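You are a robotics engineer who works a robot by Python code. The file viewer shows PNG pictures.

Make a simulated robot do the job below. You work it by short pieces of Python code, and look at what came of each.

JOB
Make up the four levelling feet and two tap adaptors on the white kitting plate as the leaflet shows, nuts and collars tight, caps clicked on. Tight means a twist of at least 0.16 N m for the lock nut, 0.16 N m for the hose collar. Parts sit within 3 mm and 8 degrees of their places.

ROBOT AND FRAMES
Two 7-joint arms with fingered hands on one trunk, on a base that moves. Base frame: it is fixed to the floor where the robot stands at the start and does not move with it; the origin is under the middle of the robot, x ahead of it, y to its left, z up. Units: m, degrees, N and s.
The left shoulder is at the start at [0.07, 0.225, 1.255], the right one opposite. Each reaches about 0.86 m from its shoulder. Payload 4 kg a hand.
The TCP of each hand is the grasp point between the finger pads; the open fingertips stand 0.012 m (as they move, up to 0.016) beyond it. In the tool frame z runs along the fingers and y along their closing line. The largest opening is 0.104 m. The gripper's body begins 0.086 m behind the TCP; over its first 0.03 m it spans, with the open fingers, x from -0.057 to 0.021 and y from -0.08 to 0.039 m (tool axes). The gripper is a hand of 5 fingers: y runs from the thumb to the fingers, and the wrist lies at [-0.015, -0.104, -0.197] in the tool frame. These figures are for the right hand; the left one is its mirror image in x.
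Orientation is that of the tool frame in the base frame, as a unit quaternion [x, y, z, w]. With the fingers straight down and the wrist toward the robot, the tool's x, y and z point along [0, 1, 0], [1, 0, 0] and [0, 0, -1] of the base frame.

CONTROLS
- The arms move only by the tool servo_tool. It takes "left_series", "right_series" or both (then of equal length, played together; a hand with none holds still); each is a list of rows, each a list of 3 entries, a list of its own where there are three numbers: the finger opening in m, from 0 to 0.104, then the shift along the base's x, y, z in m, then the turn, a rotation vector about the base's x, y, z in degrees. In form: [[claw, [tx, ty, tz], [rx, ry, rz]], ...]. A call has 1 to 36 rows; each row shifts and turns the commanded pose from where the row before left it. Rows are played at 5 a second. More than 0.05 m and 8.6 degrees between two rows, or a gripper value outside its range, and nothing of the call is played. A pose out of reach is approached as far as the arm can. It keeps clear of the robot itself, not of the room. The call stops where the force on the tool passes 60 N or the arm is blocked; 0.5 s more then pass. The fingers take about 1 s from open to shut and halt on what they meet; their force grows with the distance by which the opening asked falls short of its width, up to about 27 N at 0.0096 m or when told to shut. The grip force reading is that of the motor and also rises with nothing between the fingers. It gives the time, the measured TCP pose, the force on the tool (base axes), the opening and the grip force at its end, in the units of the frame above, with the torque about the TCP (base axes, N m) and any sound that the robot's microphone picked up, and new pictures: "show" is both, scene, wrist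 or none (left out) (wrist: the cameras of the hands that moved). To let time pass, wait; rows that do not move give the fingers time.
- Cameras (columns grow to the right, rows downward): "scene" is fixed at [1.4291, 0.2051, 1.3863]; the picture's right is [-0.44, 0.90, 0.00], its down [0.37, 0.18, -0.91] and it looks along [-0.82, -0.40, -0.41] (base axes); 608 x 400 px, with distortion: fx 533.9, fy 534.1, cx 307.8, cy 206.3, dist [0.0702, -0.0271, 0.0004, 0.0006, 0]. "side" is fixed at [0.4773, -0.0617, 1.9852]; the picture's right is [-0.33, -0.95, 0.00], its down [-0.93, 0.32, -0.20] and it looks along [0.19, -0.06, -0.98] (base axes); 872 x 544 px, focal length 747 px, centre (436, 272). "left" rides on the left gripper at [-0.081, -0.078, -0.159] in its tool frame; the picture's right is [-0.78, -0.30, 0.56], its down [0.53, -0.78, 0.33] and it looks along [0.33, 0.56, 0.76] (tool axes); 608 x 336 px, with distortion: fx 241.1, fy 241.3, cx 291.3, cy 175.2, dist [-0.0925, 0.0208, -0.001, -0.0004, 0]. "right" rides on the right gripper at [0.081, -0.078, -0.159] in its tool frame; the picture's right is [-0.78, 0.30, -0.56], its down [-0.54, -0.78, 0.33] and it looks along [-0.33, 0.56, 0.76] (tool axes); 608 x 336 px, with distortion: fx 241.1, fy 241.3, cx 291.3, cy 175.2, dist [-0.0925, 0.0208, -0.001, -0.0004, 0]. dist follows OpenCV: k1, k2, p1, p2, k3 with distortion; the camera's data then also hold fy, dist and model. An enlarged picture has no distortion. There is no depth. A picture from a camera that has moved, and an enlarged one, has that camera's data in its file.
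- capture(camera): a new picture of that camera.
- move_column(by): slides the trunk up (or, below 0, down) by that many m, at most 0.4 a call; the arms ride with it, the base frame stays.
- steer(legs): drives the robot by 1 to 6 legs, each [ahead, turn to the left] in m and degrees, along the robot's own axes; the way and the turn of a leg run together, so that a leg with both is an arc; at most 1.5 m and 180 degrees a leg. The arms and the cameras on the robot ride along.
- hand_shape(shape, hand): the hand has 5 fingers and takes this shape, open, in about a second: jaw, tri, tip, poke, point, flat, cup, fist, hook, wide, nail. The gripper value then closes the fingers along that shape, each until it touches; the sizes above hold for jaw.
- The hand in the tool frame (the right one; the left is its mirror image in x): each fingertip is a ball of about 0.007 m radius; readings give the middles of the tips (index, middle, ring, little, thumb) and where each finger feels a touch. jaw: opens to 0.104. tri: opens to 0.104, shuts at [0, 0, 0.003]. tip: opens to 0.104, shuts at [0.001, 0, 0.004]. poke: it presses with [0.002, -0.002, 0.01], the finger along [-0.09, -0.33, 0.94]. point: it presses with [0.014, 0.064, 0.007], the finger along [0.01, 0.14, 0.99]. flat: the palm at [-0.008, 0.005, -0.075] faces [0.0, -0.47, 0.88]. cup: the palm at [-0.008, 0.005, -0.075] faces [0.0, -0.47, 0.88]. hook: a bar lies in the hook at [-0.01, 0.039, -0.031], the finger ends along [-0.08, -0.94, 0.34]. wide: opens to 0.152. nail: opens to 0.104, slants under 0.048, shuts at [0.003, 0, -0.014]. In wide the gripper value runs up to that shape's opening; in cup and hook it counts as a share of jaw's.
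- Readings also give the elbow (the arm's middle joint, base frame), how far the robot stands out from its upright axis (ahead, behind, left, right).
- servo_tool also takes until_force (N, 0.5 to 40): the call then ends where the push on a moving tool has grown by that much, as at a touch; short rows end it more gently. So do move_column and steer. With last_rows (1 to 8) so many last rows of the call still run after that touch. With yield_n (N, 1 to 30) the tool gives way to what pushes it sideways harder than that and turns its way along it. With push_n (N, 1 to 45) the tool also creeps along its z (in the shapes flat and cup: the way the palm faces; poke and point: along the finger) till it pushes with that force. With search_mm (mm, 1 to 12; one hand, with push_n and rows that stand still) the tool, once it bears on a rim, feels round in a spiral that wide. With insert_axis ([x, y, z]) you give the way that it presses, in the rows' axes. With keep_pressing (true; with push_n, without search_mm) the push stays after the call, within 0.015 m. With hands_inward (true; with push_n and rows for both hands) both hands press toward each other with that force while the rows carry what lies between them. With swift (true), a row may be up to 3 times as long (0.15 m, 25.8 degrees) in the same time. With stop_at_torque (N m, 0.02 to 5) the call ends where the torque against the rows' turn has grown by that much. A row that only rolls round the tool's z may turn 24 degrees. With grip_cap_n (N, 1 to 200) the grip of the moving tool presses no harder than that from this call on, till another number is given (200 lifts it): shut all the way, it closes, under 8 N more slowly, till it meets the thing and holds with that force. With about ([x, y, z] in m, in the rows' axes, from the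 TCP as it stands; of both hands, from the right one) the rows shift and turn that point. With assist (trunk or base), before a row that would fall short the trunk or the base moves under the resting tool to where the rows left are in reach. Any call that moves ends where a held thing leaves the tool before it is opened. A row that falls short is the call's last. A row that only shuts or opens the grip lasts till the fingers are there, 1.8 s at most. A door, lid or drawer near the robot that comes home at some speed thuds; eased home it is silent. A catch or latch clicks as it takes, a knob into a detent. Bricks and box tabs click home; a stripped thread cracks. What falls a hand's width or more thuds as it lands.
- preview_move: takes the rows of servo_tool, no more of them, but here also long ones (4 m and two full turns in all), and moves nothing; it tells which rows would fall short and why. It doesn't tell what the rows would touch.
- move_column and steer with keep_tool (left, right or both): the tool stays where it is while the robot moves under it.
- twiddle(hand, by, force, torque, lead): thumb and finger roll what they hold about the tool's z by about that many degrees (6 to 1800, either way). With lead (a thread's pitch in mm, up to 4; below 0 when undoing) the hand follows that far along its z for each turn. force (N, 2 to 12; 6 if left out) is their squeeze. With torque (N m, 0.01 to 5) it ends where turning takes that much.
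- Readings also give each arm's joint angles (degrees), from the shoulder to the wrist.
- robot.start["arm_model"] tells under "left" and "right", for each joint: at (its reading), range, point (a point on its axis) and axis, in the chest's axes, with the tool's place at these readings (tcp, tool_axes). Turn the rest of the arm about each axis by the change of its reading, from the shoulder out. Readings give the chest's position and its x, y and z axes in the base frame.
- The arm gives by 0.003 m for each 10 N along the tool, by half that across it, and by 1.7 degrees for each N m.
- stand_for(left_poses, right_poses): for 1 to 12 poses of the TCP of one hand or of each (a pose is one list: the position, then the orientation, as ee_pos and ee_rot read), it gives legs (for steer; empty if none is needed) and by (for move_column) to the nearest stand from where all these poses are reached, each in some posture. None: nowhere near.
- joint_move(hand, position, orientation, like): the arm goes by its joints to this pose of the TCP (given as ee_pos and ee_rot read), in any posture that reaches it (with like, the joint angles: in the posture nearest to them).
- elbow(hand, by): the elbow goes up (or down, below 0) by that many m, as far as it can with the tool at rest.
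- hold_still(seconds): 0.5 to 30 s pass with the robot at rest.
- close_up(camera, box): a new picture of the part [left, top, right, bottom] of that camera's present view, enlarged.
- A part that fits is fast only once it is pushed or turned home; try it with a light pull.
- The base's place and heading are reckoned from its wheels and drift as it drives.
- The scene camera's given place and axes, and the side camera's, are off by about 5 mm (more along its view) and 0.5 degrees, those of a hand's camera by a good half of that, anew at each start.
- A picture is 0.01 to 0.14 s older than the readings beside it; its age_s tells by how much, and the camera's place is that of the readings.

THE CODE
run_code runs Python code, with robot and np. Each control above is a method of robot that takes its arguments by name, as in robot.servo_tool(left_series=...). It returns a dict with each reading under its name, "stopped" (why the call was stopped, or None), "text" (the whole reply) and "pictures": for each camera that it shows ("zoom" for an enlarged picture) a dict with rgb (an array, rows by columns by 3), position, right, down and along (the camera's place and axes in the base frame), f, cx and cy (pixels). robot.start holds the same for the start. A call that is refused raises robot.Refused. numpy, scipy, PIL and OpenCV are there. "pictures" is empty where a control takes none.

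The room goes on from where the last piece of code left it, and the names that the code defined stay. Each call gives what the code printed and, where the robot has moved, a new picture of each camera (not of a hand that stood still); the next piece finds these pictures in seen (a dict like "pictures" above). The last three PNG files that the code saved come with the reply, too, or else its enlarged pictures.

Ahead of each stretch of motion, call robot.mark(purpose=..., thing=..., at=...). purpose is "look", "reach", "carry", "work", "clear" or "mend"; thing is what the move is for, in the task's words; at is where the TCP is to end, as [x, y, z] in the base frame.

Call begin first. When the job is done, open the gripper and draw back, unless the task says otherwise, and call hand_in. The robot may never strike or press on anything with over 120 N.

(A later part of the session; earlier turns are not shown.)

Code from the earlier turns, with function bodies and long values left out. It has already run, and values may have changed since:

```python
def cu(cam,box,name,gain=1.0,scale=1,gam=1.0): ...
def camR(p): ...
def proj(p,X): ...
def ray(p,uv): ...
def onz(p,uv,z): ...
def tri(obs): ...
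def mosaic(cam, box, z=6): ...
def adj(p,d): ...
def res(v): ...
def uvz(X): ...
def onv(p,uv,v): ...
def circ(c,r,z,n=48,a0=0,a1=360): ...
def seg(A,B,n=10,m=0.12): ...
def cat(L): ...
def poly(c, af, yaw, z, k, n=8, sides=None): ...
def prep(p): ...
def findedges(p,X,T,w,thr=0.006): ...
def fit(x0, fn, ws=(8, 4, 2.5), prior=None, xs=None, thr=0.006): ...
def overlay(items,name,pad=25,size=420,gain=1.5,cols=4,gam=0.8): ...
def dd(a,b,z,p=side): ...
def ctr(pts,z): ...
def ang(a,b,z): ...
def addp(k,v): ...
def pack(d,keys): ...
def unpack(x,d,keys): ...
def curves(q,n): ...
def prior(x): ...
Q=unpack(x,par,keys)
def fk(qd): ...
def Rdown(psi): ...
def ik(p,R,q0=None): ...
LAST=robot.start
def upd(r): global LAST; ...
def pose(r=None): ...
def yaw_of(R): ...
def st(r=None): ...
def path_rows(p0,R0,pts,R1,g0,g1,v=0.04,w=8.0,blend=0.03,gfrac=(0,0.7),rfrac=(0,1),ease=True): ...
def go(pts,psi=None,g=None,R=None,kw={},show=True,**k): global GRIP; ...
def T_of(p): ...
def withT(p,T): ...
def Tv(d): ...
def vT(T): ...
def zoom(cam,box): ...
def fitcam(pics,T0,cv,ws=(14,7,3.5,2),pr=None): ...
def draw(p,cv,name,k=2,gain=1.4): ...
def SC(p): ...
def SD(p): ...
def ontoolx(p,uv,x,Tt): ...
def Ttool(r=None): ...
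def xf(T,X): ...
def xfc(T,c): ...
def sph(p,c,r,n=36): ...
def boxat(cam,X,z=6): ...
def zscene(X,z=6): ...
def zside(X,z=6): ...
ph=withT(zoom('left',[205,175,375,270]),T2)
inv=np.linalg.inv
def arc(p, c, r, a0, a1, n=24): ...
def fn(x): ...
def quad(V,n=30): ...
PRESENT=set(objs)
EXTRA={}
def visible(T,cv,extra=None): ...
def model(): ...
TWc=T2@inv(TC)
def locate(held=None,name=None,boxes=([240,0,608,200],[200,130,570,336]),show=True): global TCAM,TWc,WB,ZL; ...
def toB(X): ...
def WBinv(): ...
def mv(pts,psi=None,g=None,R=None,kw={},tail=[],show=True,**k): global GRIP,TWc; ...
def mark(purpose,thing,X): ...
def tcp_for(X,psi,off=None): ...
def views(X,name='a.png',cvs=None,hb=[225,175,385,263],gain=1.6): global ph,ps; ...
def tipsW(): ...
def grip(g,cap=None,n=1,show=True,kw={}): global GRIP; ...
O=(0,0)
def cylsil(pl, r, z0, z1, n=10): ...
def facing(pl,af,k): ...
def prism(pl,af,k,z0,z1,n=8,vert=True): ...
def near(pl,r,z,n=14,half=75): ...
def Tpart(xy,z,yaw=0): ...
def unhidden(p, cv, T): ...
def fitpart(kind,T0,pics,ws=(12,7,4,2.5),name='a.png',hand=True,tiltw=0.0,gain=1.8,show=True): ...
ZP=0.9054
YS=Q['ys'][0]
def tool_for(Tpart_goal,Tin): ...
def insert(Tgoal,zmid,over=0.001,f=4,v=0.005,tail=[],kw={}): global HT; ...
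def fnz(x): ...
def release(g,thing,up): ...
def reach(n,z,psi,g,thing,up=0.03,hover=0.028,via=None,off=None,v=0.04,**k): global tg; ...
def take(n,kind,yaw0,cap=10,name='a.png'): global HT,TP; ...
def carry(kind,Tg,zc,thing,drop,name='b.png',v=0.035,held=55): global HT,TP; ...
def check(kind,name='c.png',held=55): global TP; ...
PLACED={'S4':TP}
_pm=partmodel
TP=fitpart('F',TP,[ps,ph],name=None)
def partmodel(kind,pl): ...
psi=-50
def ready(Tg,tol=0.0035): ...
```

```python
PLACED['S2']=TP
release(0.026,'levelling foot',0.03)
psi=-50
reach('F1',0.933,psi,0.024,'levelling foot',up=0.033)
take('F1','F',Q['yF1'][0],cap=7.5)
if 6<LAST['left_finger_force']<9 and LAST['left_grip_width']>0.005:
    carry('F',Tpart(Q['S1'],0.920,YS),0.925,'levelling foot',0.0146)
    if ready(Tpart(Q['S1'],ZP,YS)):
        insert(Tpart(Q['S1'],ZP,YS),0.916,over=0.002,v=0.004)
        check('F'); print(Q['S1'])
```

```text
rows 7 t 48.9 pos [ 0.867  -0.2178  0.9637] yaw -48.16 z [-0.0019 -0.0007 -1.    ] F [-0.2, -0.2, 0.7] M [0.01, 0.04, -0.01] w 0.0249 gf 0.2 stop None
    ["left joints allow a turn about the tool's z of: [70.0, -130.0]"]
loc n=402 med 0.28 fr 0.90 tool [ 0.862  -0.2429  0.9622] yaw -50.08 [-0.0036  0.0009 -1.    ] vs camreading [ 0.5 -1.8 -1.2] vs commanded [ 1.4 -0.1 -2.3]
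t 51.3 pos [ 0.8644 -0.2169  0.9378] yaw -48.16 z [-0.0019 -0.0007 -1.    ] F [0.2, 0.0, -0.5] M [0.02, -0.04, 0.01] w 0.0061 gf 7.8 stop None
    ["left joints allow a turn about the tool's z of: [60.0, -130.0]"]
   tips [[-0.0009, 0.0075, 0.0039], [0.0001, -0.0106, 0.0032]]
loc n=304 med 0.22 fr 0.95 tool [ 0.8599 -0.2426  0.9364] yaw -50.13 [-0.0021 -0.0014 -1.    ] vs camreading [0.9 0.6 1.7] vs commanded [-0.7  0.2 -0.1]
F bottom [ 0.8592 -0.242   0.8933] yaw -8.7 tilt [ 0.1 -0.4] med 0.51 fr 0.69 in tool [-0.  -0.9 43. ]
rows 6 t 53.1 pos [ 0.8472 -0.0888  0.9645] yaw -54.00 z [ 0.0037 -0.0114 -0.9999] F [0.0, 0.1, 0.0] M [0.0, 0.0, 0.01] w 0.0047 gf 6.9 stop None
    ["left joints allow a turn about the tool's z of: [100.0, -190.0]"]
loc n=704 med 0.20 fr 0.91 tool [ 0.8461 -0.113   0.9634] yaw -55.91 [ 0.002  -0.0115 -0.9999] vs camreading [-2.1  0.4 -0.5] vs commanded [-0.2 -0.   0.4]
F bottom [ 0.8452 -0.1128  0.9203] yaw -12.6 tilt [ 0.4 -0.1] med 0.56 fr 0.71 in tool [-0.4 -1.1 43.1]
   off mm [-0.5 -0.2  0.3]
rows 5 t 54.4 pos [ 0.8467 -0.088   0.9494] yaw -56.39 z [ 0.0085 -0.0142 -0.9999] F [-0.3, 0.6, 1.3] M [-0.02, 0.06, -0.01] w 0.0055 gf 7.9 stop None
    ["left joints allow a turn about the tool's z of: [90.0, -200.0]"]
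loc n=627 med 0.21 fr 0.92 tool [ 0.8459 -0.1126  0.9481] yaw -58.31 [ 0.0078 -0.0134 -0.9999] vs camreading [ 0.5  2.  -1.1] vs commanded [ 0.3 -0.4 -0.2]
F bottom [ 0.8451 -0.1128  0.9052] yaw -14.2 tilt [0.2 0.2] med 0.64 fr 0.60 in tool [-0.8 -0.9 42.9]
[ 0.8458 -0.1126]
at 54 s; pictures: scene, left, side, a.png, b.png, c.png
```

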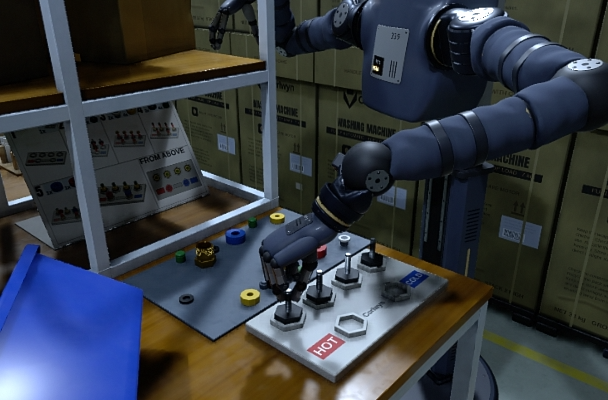

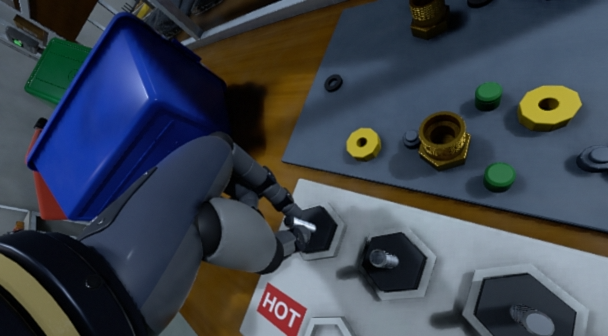

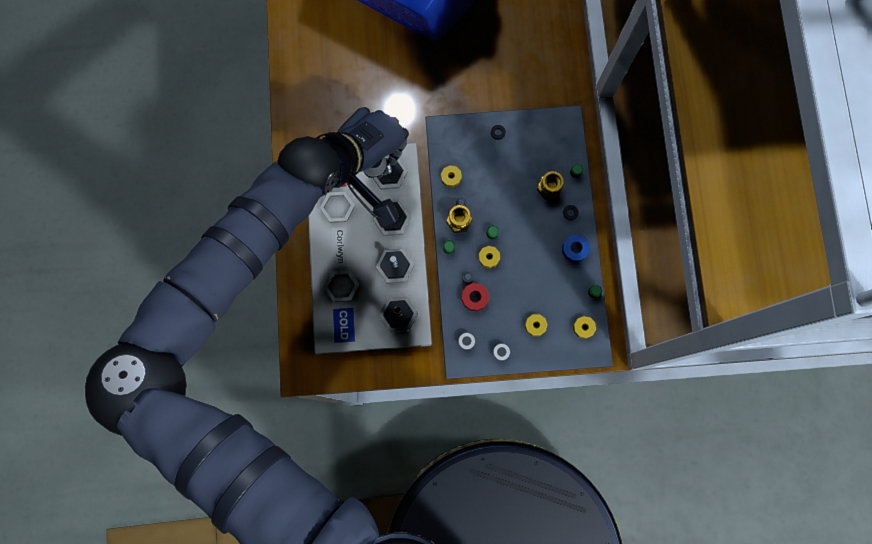

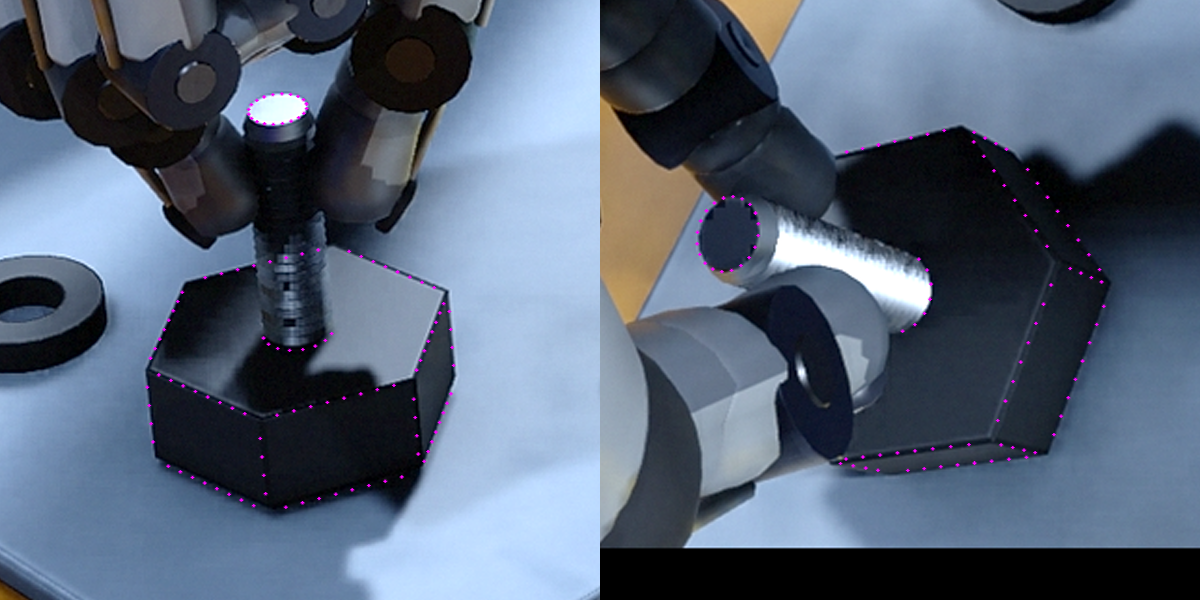

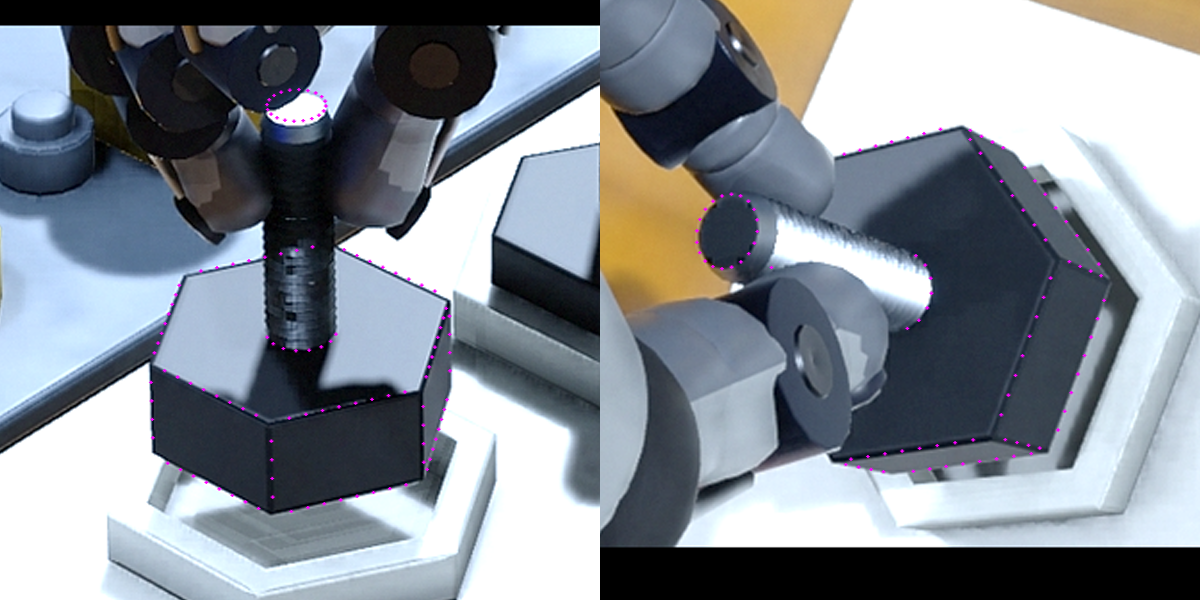

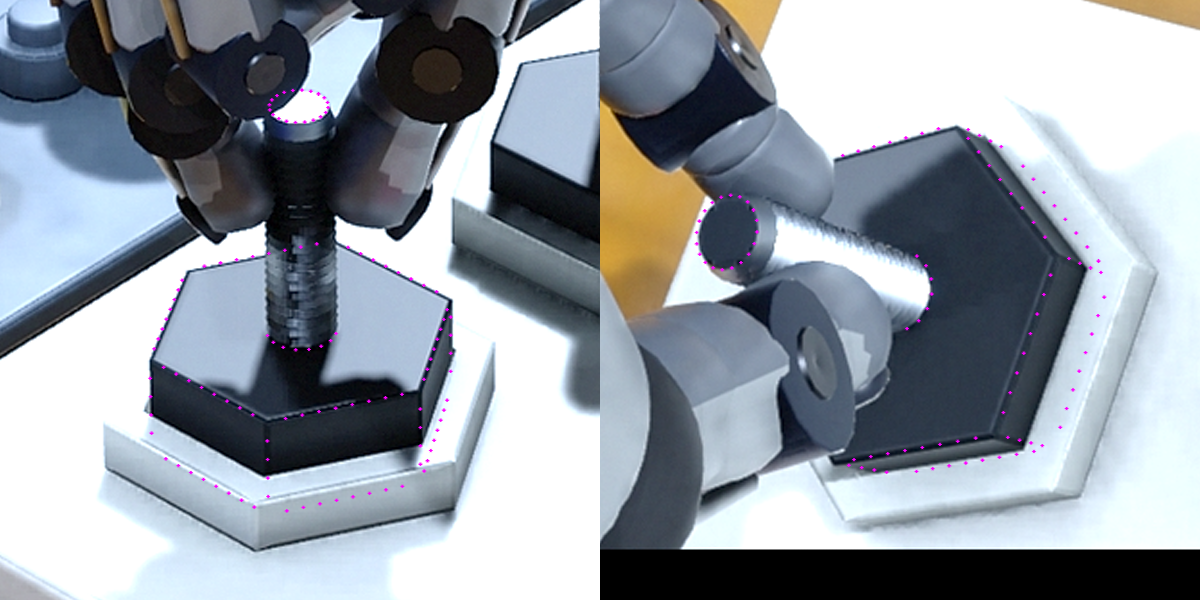

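```python
PLACED['S1']=TP
release(0.026,'levelling foot',0.03)
psi=-55
reach('A1',0.9225,psi,0.046,'tap adaptor',up=0.038,hover=0.026)
take('A1','A',Q['yA1'][0]-60,cap=7.5)
print(Q['A1'],LAST['left_fingertips'],LAST.get('left_touch'))
```

```text
rows 6 t 57.8 pos [ 0.7468 -0.1684  0.9523] yaw -52.70 z [ 0.0019 -0.0057 -1.    ] F [-0.1, 0.6, 0.4] M [0.0, -0.02, 0.02] w 0.0461 gf 0.0 stop None
    ["left joints allow a turn about the tool's z of: [180.0, -150.0]"]
loc n=721 med 0.25 fr 0.96 tool [ 0.7435 -0.19    0.9513] yaw -54.74 [ 0.0007 -0.0062 -1.    ] vs camreading [-0.  -1.6 -0.1] vs commanded [-0.  -0.8 -0.7]
t 60.4 pos [ 0.7472 -0.1671  0.9285] yaw -53.17 z [ 0.0013  0.0089 -1.    ] F [0.0, -0.2, 0.4] M [0.02, 0.01, 0.0] w 0.0273 gf 7.5 stop None
    ["left joints allow a turn about the tool's z of: [180.0, -150.0]"]
   tips [[-0.0002, 0.0184, 0.0048], [-0.0001, -0.0197, 0.0023]]
loc n=607 med 0.21 fr 0.95 tool [ 0.7437 -0.1888  0.9258] yaw -55.11 [ 0.0012  0.0066 -1.    ] vs camreading [-0.1 -1.3 -0.3] vs commanded [ 0.2  0.4 -0.2]
A bottom [ 0.7428 -0.1892  0.8931] yaw -14.5 tilt [-0.2 -0.1] med 0.52 fr 0.73 in tool [-1.1 -0.1 32.7]
[ 0.7427 -0.189 ] [[-0.0002, 0.0184, 0.0048], [0.0077, -0.0036, -0.0515], [0.0248, -0.0068, -0.0596], [0.0363, -0.0076, -0.0665], [-0.0001, -0.0197, 0.0023]] [[-0.0001, 0.0136, 0.0036], None, None, None, [-0.0008, -0.0151, 0.0025]]
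at 60 s; pictures: scene, left, side, a.png
```

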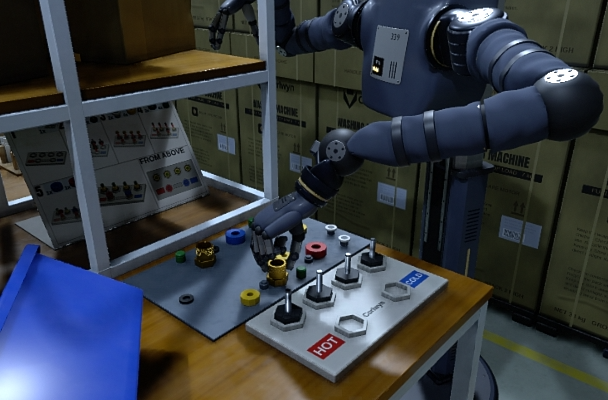

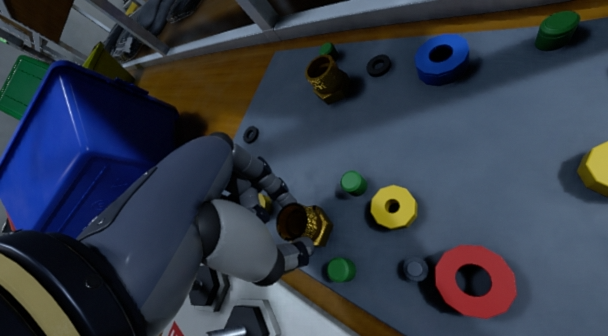

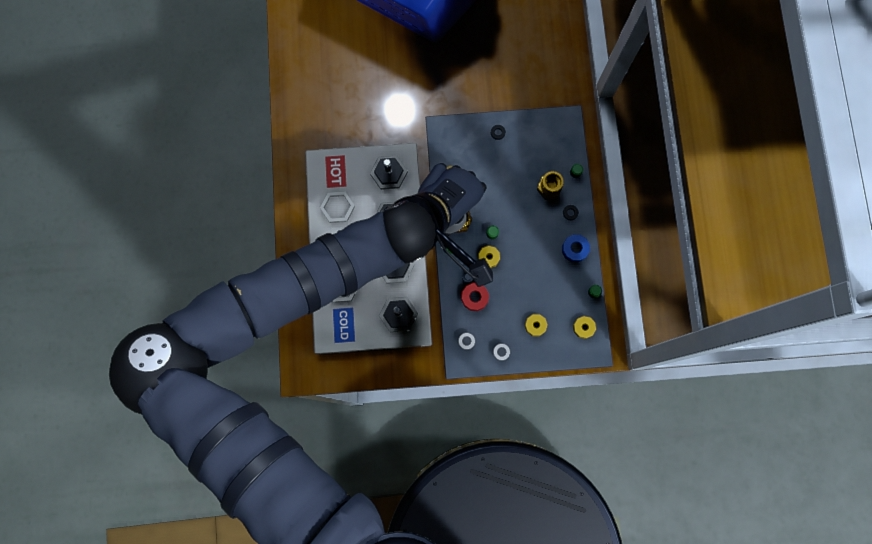

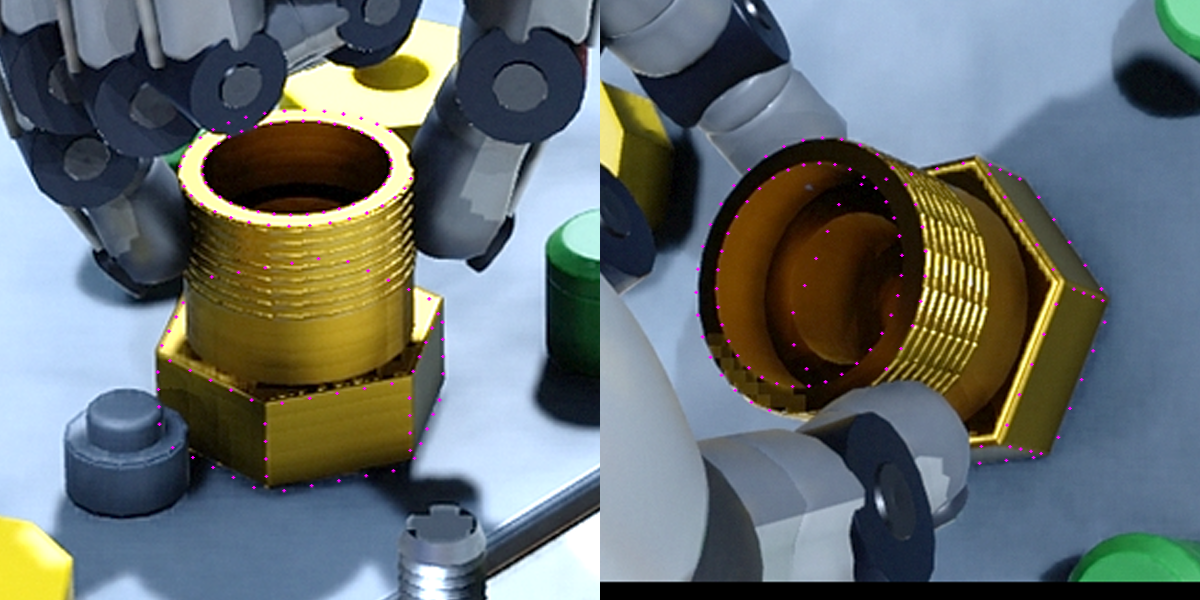

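```python
phA,TPA=ph,TP
def partmodel(kind,pl):
    if kind=='F': return cat([prism(pl,.0377,6,0.0005,.0157),circ(O,.004,.052,20),near(pl,.0049,.0157,8)])
    if kind=='A':
        f=facing(pl,.0335,6); c=prism(pl,.0335,6,0.0005,.0131,6); k=(c[0][:,:2]@pl[:2]/np.hypot(*pl[:2])>-0.004)
        return cat([(c[0][k],c[1][k]),circ(O,.0151,.0373,36),circ(O,.0122,.0373,36)])
    return _pm(kind,pl)
carry('A',Tpart(Q['SH'],0.920,YS),0.968,'tap adaptor',0.0146)
if ready(Tpart(Q['SH'],ZP,YS)):
    insert(Tpart(Q['SH'],ZP,YS),0.916,over=0.002,v=0.004)
    check('A'); print(Q['SH'])
```

```text
rows 10 t 63.1 pos [0.8182 0.001  0.9552] yaw -53.27 z [-0.0006  0.0082 -1.    ] F [-0.7, -0.1, -0.2] M [0.03, -0.02, 0.02] w 0.0257 gf 7.4 stop None
    ["left joints allow a turn about the tool's z of: [150.0, -180.0]"]
loc n=703 med 0.42 fr 0.89 tool [ 0.8202 -0.0218  0.9522] yaw -55.14 [-0.0049  0.0041 -1.    ] vs camreading [0.2 1.9 0.9] vs commanded [-0.6  0.6 -0.6]
A bottom [ 0.8188 -0.0218  0.9193] yaw -13.0 tilt [ 0.9 -1.4] med 0.58 fr 0.69 in tool [-1.1 -0.6 32.8]
   off mm [-0.9  0.9 -0.7]
rows 4 t 64.2 pos [ 0.8194 -0.0003  0.9408] yaw -54.83 z [ 0.0099 -0.0179 -0.9998] F [-0.1, 0.5, 1.0] M [0.01, 0.02, -0.01] w 0.0257 gf 7.4 stop None
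    ["left joints allow a turn about the tool's z of: [150.0, 0.0]"]
loc n=698 med 0.43 fr 0.90 tool [ 0.8212 -0.0219  0.9375] yaw -56.77 [ 0.0067 -0.0202 -0.9998] vs camreading [1.2 0.1 0.5] vs commanded [-0.1  1.3 -0.3]
A bottom [ 0.8203 -0.0227  0.9051] yaw -14.1 tilt [0.  0.1] med 0.61 fr 0.62 in tool [-1.  -0.5 32.3]
[ 0.8197 -0.0228]
at 64 s; pictures: scene, left, side, b.png, c.png
```

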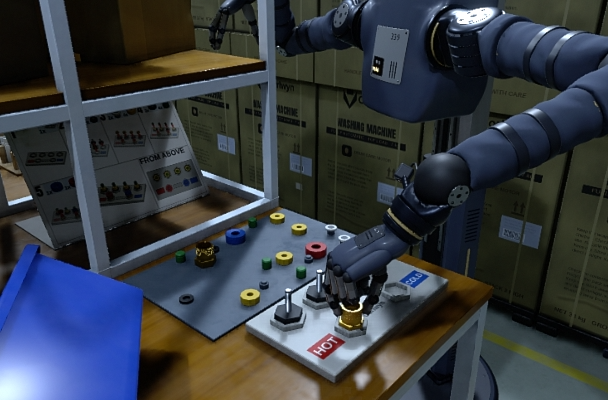

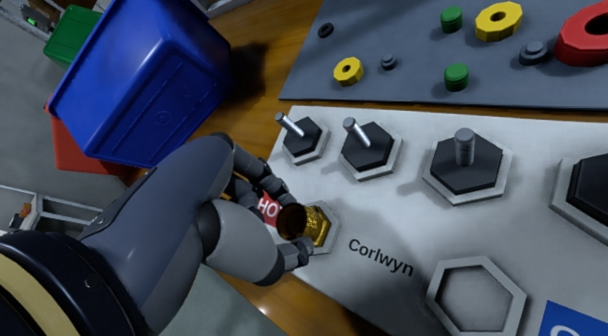

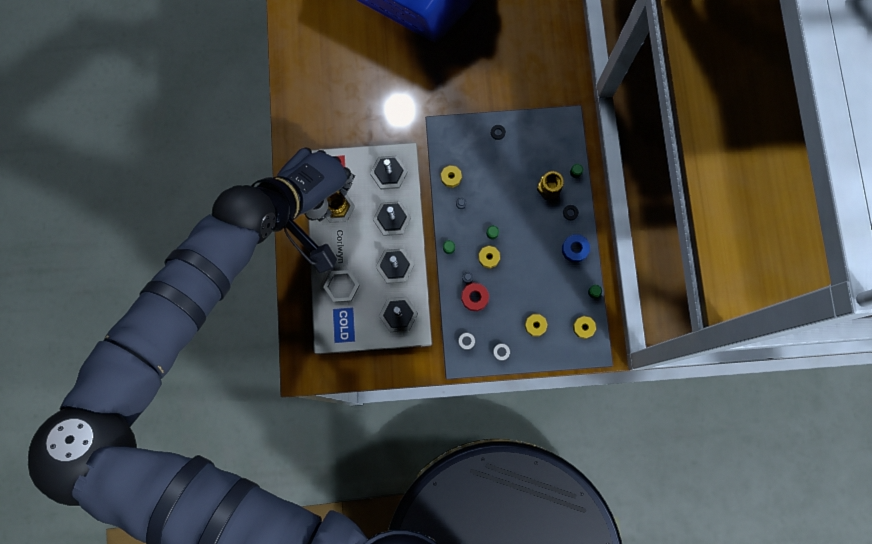

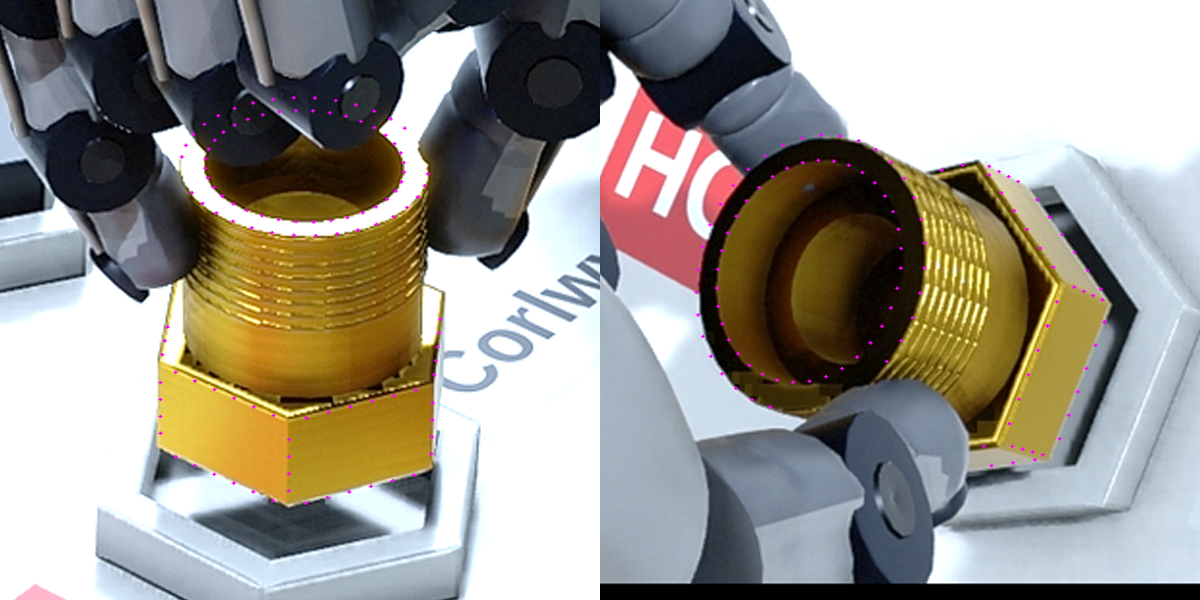

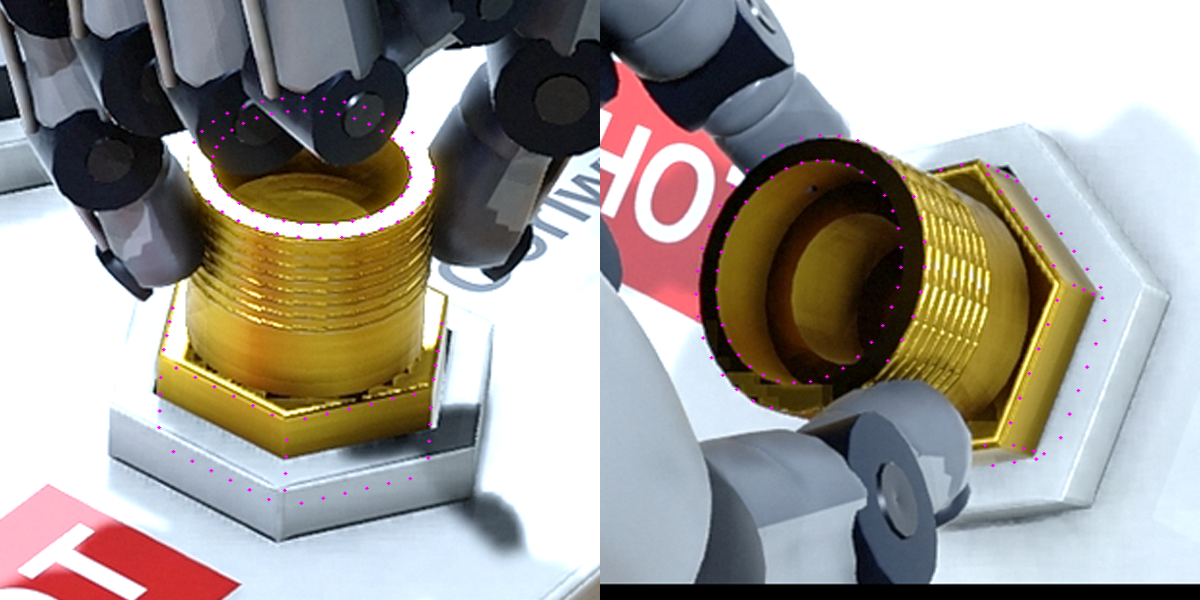

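```python
PLACED['SH']=TP
def refit(n,kind,ws=(6,3,2),use_side=True,name=None):
    X=PLACED[n][:3,3]+[0,0,0.025]; pics=[zscene(X)]+([zside(X)] if use_side else [])
    T0=PLACED[n]; y0=np.degrees(np.arctan2(T0[1,0],T0[0,0]))
    loc=[partmodel(kind,xf(inv(T0),p['position'])) for p in pics]; loc=[(c[0][c[0][:,2]>0.01],c[1][c[0][:,2]>0.01]) for c in loc]
    def fn(d): T=Tpart(d[:2],d[2],d[3]); return [(p,xfc(T,c)) for p,c in zip(pics,loc)]
    d,med,fr=fit(np.r_[T0[:2,3],ZP,y0],fn,ws=ws,xs=[1e-3]*3+[1],prior=(None if use_side else (lambda d:np.array([(d[2]-ZP)*1e5]))))
    print(n,d,'vs socket',((d[:2]-Q[n])*1000).round(1),round(med,2),round(fr,2)); PLACED[n]=Tpart(d[:2],d[2],d[3]); return fn(d)
def settle(n,kind):
    PRESENT.discard(n); T=PLACED[n]
    so=poly(Q[n],Q['sout' if kind=='F' else 'aout'][0],YS,Q['zs'][0],6)
    c=cat([poly(O,.0377,0,.0157,6),circ(O,.004,.052,20)]) if kind=='F' else cat([circ(O,.0151,.0373,30),circ(O,.0122,.0373,30)])
    EXTRA[n]=cat([so,xfc(T,c)])
it=[]
for n in ['S1','S2','S3','S4']: it+=refit(n,'F'); settle(n,'F')
overlay(it,'d.png',size=300,cols=4)
settle('SH','A')
release(0.044,'tap adaptor',0.04)
psi=-60
reach('A2',0.9225,psi,0.046,'tap adaptor',up=0.046,hover=0.026,via=0.98)
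take('A2','A',Q['yA2'][0]-60,cap=7.5,name=None)
if 6<LAST['left_finger_force']<9 and LAST['left_grip_width']>0.02:
    carry('A',Tpart(Q['SC'],0.920,YS),0.968,'tap adaptor',0.0146)
    if ready(Tpart(Q['SC'],ZP,YS)):
        insert(Tpart(Q['SC'],ZP,YS),0.916,over=0.002,v=0.004)
        check('A'); print(Q['SC'])
```

```text
S1 [  0.8454  -0.1127   0.9056 -14.4095] vs socket [-0.3 -0.1] 0.52 0.72
S2 [  0.7766  -0.0947   0.9054 -15.305 ] vs socket [ 0.6 -0.4] 0.5 0.79
S3 [  0.7065  -0.0757   0.906  -14.4356] vs socket [0.4 0.1] 0.52 0.85
S4 [  0.6363  -0.0577   0.9054 -14.3525] vs socket [-0.  -0.2] 0.53 0.79
rows 11 t 68.6 pos [ 0.7568 -0.3149  0.9529] yaw -57.95 z [ 0.0049 -0.0027 -1.    ] F [0.4, 0.4, 0.7] M [-0.01, -0.01, 0.0] w 0.0447 gf 0.1 stop None
    ["left joints allow a turn about the tool's z of: [100.0, -150.0]"]
loc n=243 med 0.31 fr 0.88 tool [ 0.7486 -0.3377  0.9507] yaw -59.68 [ 0.0022  0.0068 -1.    ] vs camreading [-1.1 -0.9 -1.9] vs commanded [ 1.2 -1.1 -1.3]
t 70.8 pos [ 0.7561 -0.3148  0.9281] yaw -58.42 z [ 0.0041 -0.0072 -1.    ] F [-0.2, -0.1, 0.2] M [-0.01, 0.02, 0.03] w 0.0242 gf 7.3 stop None
    ["left joints allow a turn about the tool's z of: [90.0, -150.0]"]
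   tips [[-0.0003, 0.0182, 0.004], [0.0008, -0.0223, 0.0034]]
loc n=155 med 0.24 fr 0.92 tool [ 0.7472 -0.3368  0.9257] yaw -60.30 [ 0.0017  0.0023 -1.    ] vs camreading [ 0.9 -0.3 -0.4] vs commanded [-0.2 -0.2 -0.3]
A bottom [ 0.7459 -0.3357  0.8931] yaw -13.3 tilt [ 0.1 -0.1] med 0.47 fr 0.78 in tool [-0.7 -1.5 32.6]
rows 15 t 74.3 pos [0.7007 0.0266 0.9553] yaw -59.98 z [ 0.004  -0.0072 -1.    ] F [0.1, 1.0, -0.6] M [-0.01, 0.0, 0.01] w 0.022 gf 7.0 stop None
    ["left joints allow a turn about the tool's z of: [180.0, 0.0]"]
loc n=813 med 0.28 fr 0.91 tool [0.7032 0.0068 0.9545] yaw -61.85 [ 0.0042 -0.0075 -1.    ] vs camreading [ 0.4  1.1 -2.1] vs commanded [-1.4 -0.   1.9]
A bottom [0.7025 0.0082 0.9209] yaw -14.1 tilt [ 0.4 -0. ] med 0.46 fr 0.75 in tool [ 0.  -1.8 33.6]
   off mm [-0.8  0.3  0.9]
rows 5 t 75.8 pos [0.7003 0.0259 0.9391] yaw -60.35 z [ 0.0196 -0.0114 -0.9997] F [0.9, 0.5, 2.3] M [-0.01, 0.0, 0.03] w 0.0236 gf 7.3 stop None
    ["left joints allow a turn about the tool's z of: [180.0, 0.0]"]
loc n=769 med 0.30 fr 0.89 tool [0.7037 0.0062 0.9381] yaw -62.33 [ 0.0178 -0.0107 -0.9998] vs camreading [-0.1 -0.8  0.2] vs commanded [ 0.9  0.1 -0.2]
A bottom [0.7038 0.0077 0.9053] yaw -15.3 tilt [-0.2  0.3] med 0.60 fr 0.70 in tool [ 0.5 -1.8 32.8]
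[0.7033 0.0079]
at 76 s; pictures: scene, left, side, d.png, b.png, c.png
```

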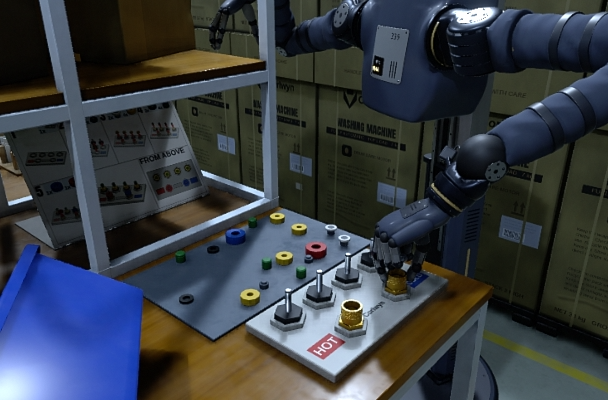

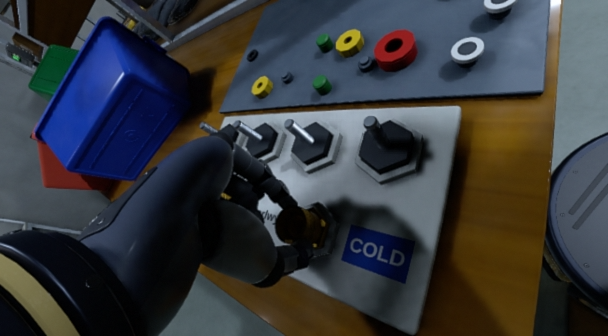

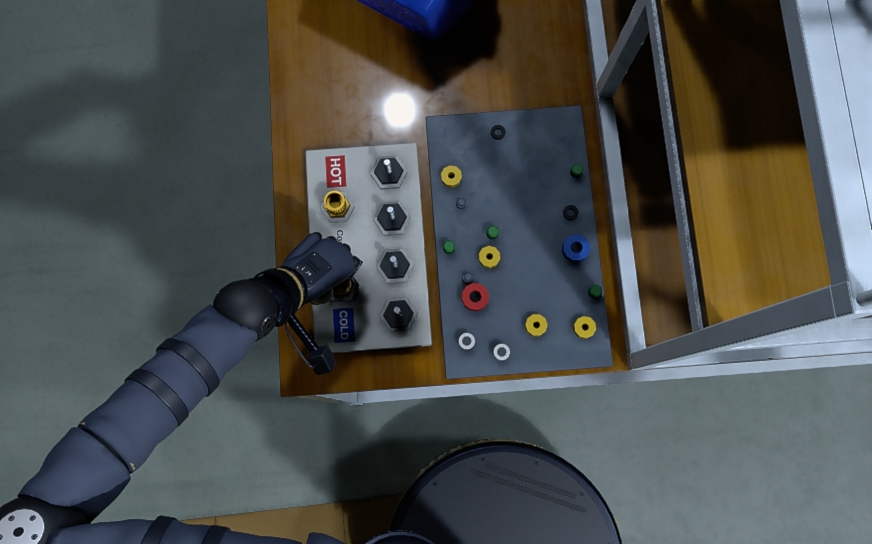

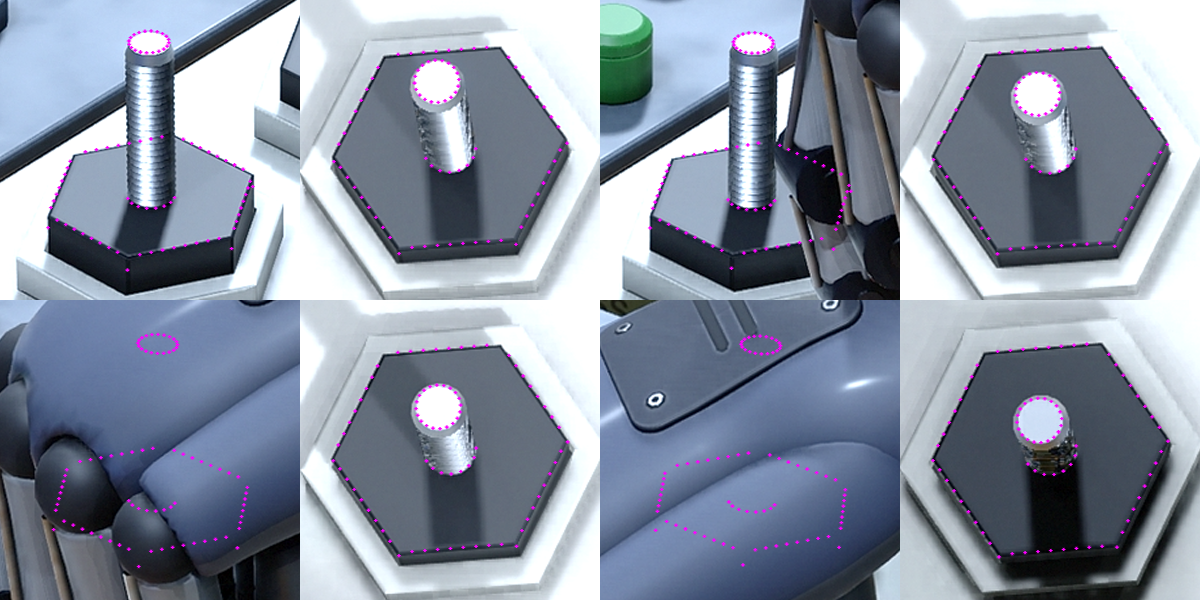

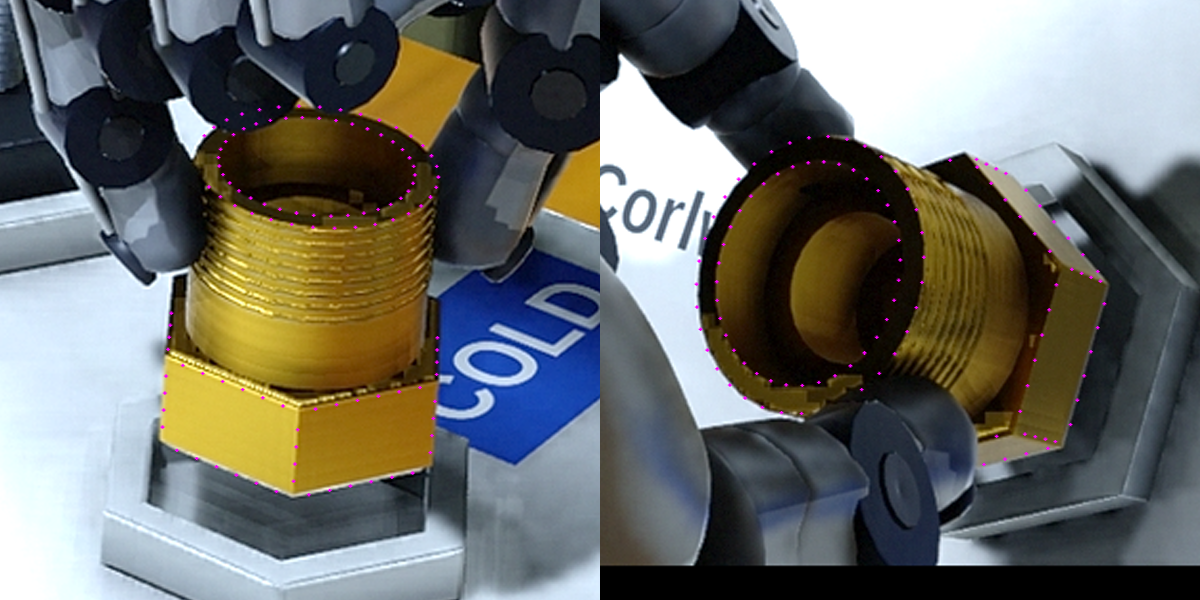

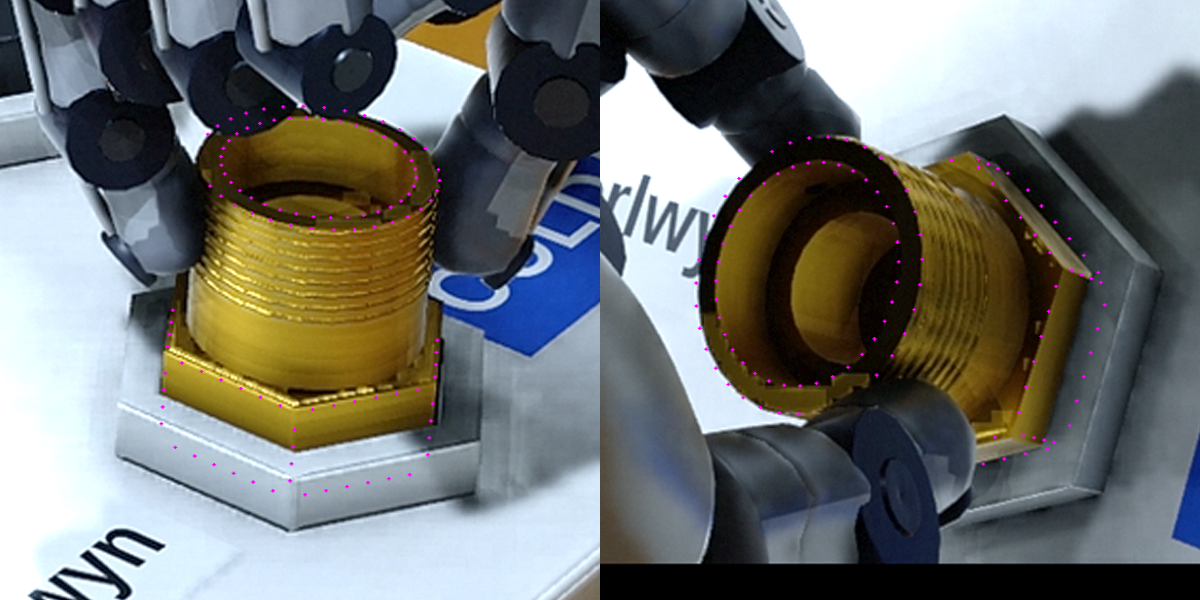

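```python
PLACED['SC']=TP
refit('SH','A'); settle('SH','A'); settle('SC','A')
release(0.044,'tap adaptor',0.04)
psi=Q['yN1'][0]-72
reach('N1',0.9018,psi,0.046,'lock nut',up=0.046,hover=0.024,via=0.98)
for n,k in (('SC','A'),('S4','F')): refit(n,k,use_side=False); settle(n,k)
take('N1','N',Q['yN1'][0],cap=7.5)
print(Q['N1'],Q['yN1'],LAST['left_fingertips'],LAST.get('left_touch'))
```

```text
SH [  0.82    -0.0227   0.9052 -16.4629] vs socket [0.3 0.1] 0.27 0.92
rows 10 t 79.8 pos [ 0.8164 -0.1782  0.9294] yaw -63.07 z [-0.0082  0.0001 -1.    ] F [0.6, -0.8, -0.4] M [0.02, 0.03, -0.04] w 0.0465 gf 0.1 stop None
    ["left joints allow a turn about the tool's z of: [90.0, -180.0]"]
loc n=421 med 0.29 fr 0.88 tool [ 0.8124 -0.2008  0.9271] yaw -65.02 [-0.0011 -0.0356 -0.9994] vs camreading [ 1.4  1.5 -0.9] vs commanded [-0.4  0.2 -2.2]
SC [  0.7037   0.008    0.9054 -19.0266] vs socket [0.3 0.1] 0.44 0.87
S4 [  0.6363  -0.0576   0.9054 -15.1578] vs socket [ 0.  -0.1] 0.5 0.79
t 82.4 pos [ 0.8167 -0.1765  0.9071] yaw -63.03 z [-0.0079  0.0331 -0.9994] F [0.7, 0.0, 2.2] M [-0.04, -0.05, 0.01] w 0.0269 gf 7.5 stop None
    ["left joints allow a turn about the tool's z of: [80.0, -170.0]"]
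   tips [[-0.0012, 0.0194, 0.0042], [0.0003, -0.0216, 0.0021]]
loc n=316 med 0.24 fr 0.91 tool [ 0.8137 -0.201   0.907 ] yaw -65.03 [ 0.008   0.0079 -0.9999] vs camreading [-0.9 -0.4  2.2] vs commanded [ 0.8 -0.   1.7]
N bottom [ 0.8125 -0.2006  0.8938] yaw 10.0 tilt [-0.5  0.5] med 0.58 fr 0.72 in tool [-1.  -0.8 13.2]
[ 0.8121 -0.2006] [7.1236] [[-0.0012, 0.0194, 0.0042], [0.0074, -0.0038, -0.0527], [0.0255, -0.0071, -0.0601], [0.0365, -0.0084, -0.0657], [0.0003, -0.0216, 0.0021]] [[-0.0014, 0.0162, 0.0063], None, None, None, [-0.0024, -0.0172, 0.0015]]
at 82 s; pictures: scene, left, side, a.png
```

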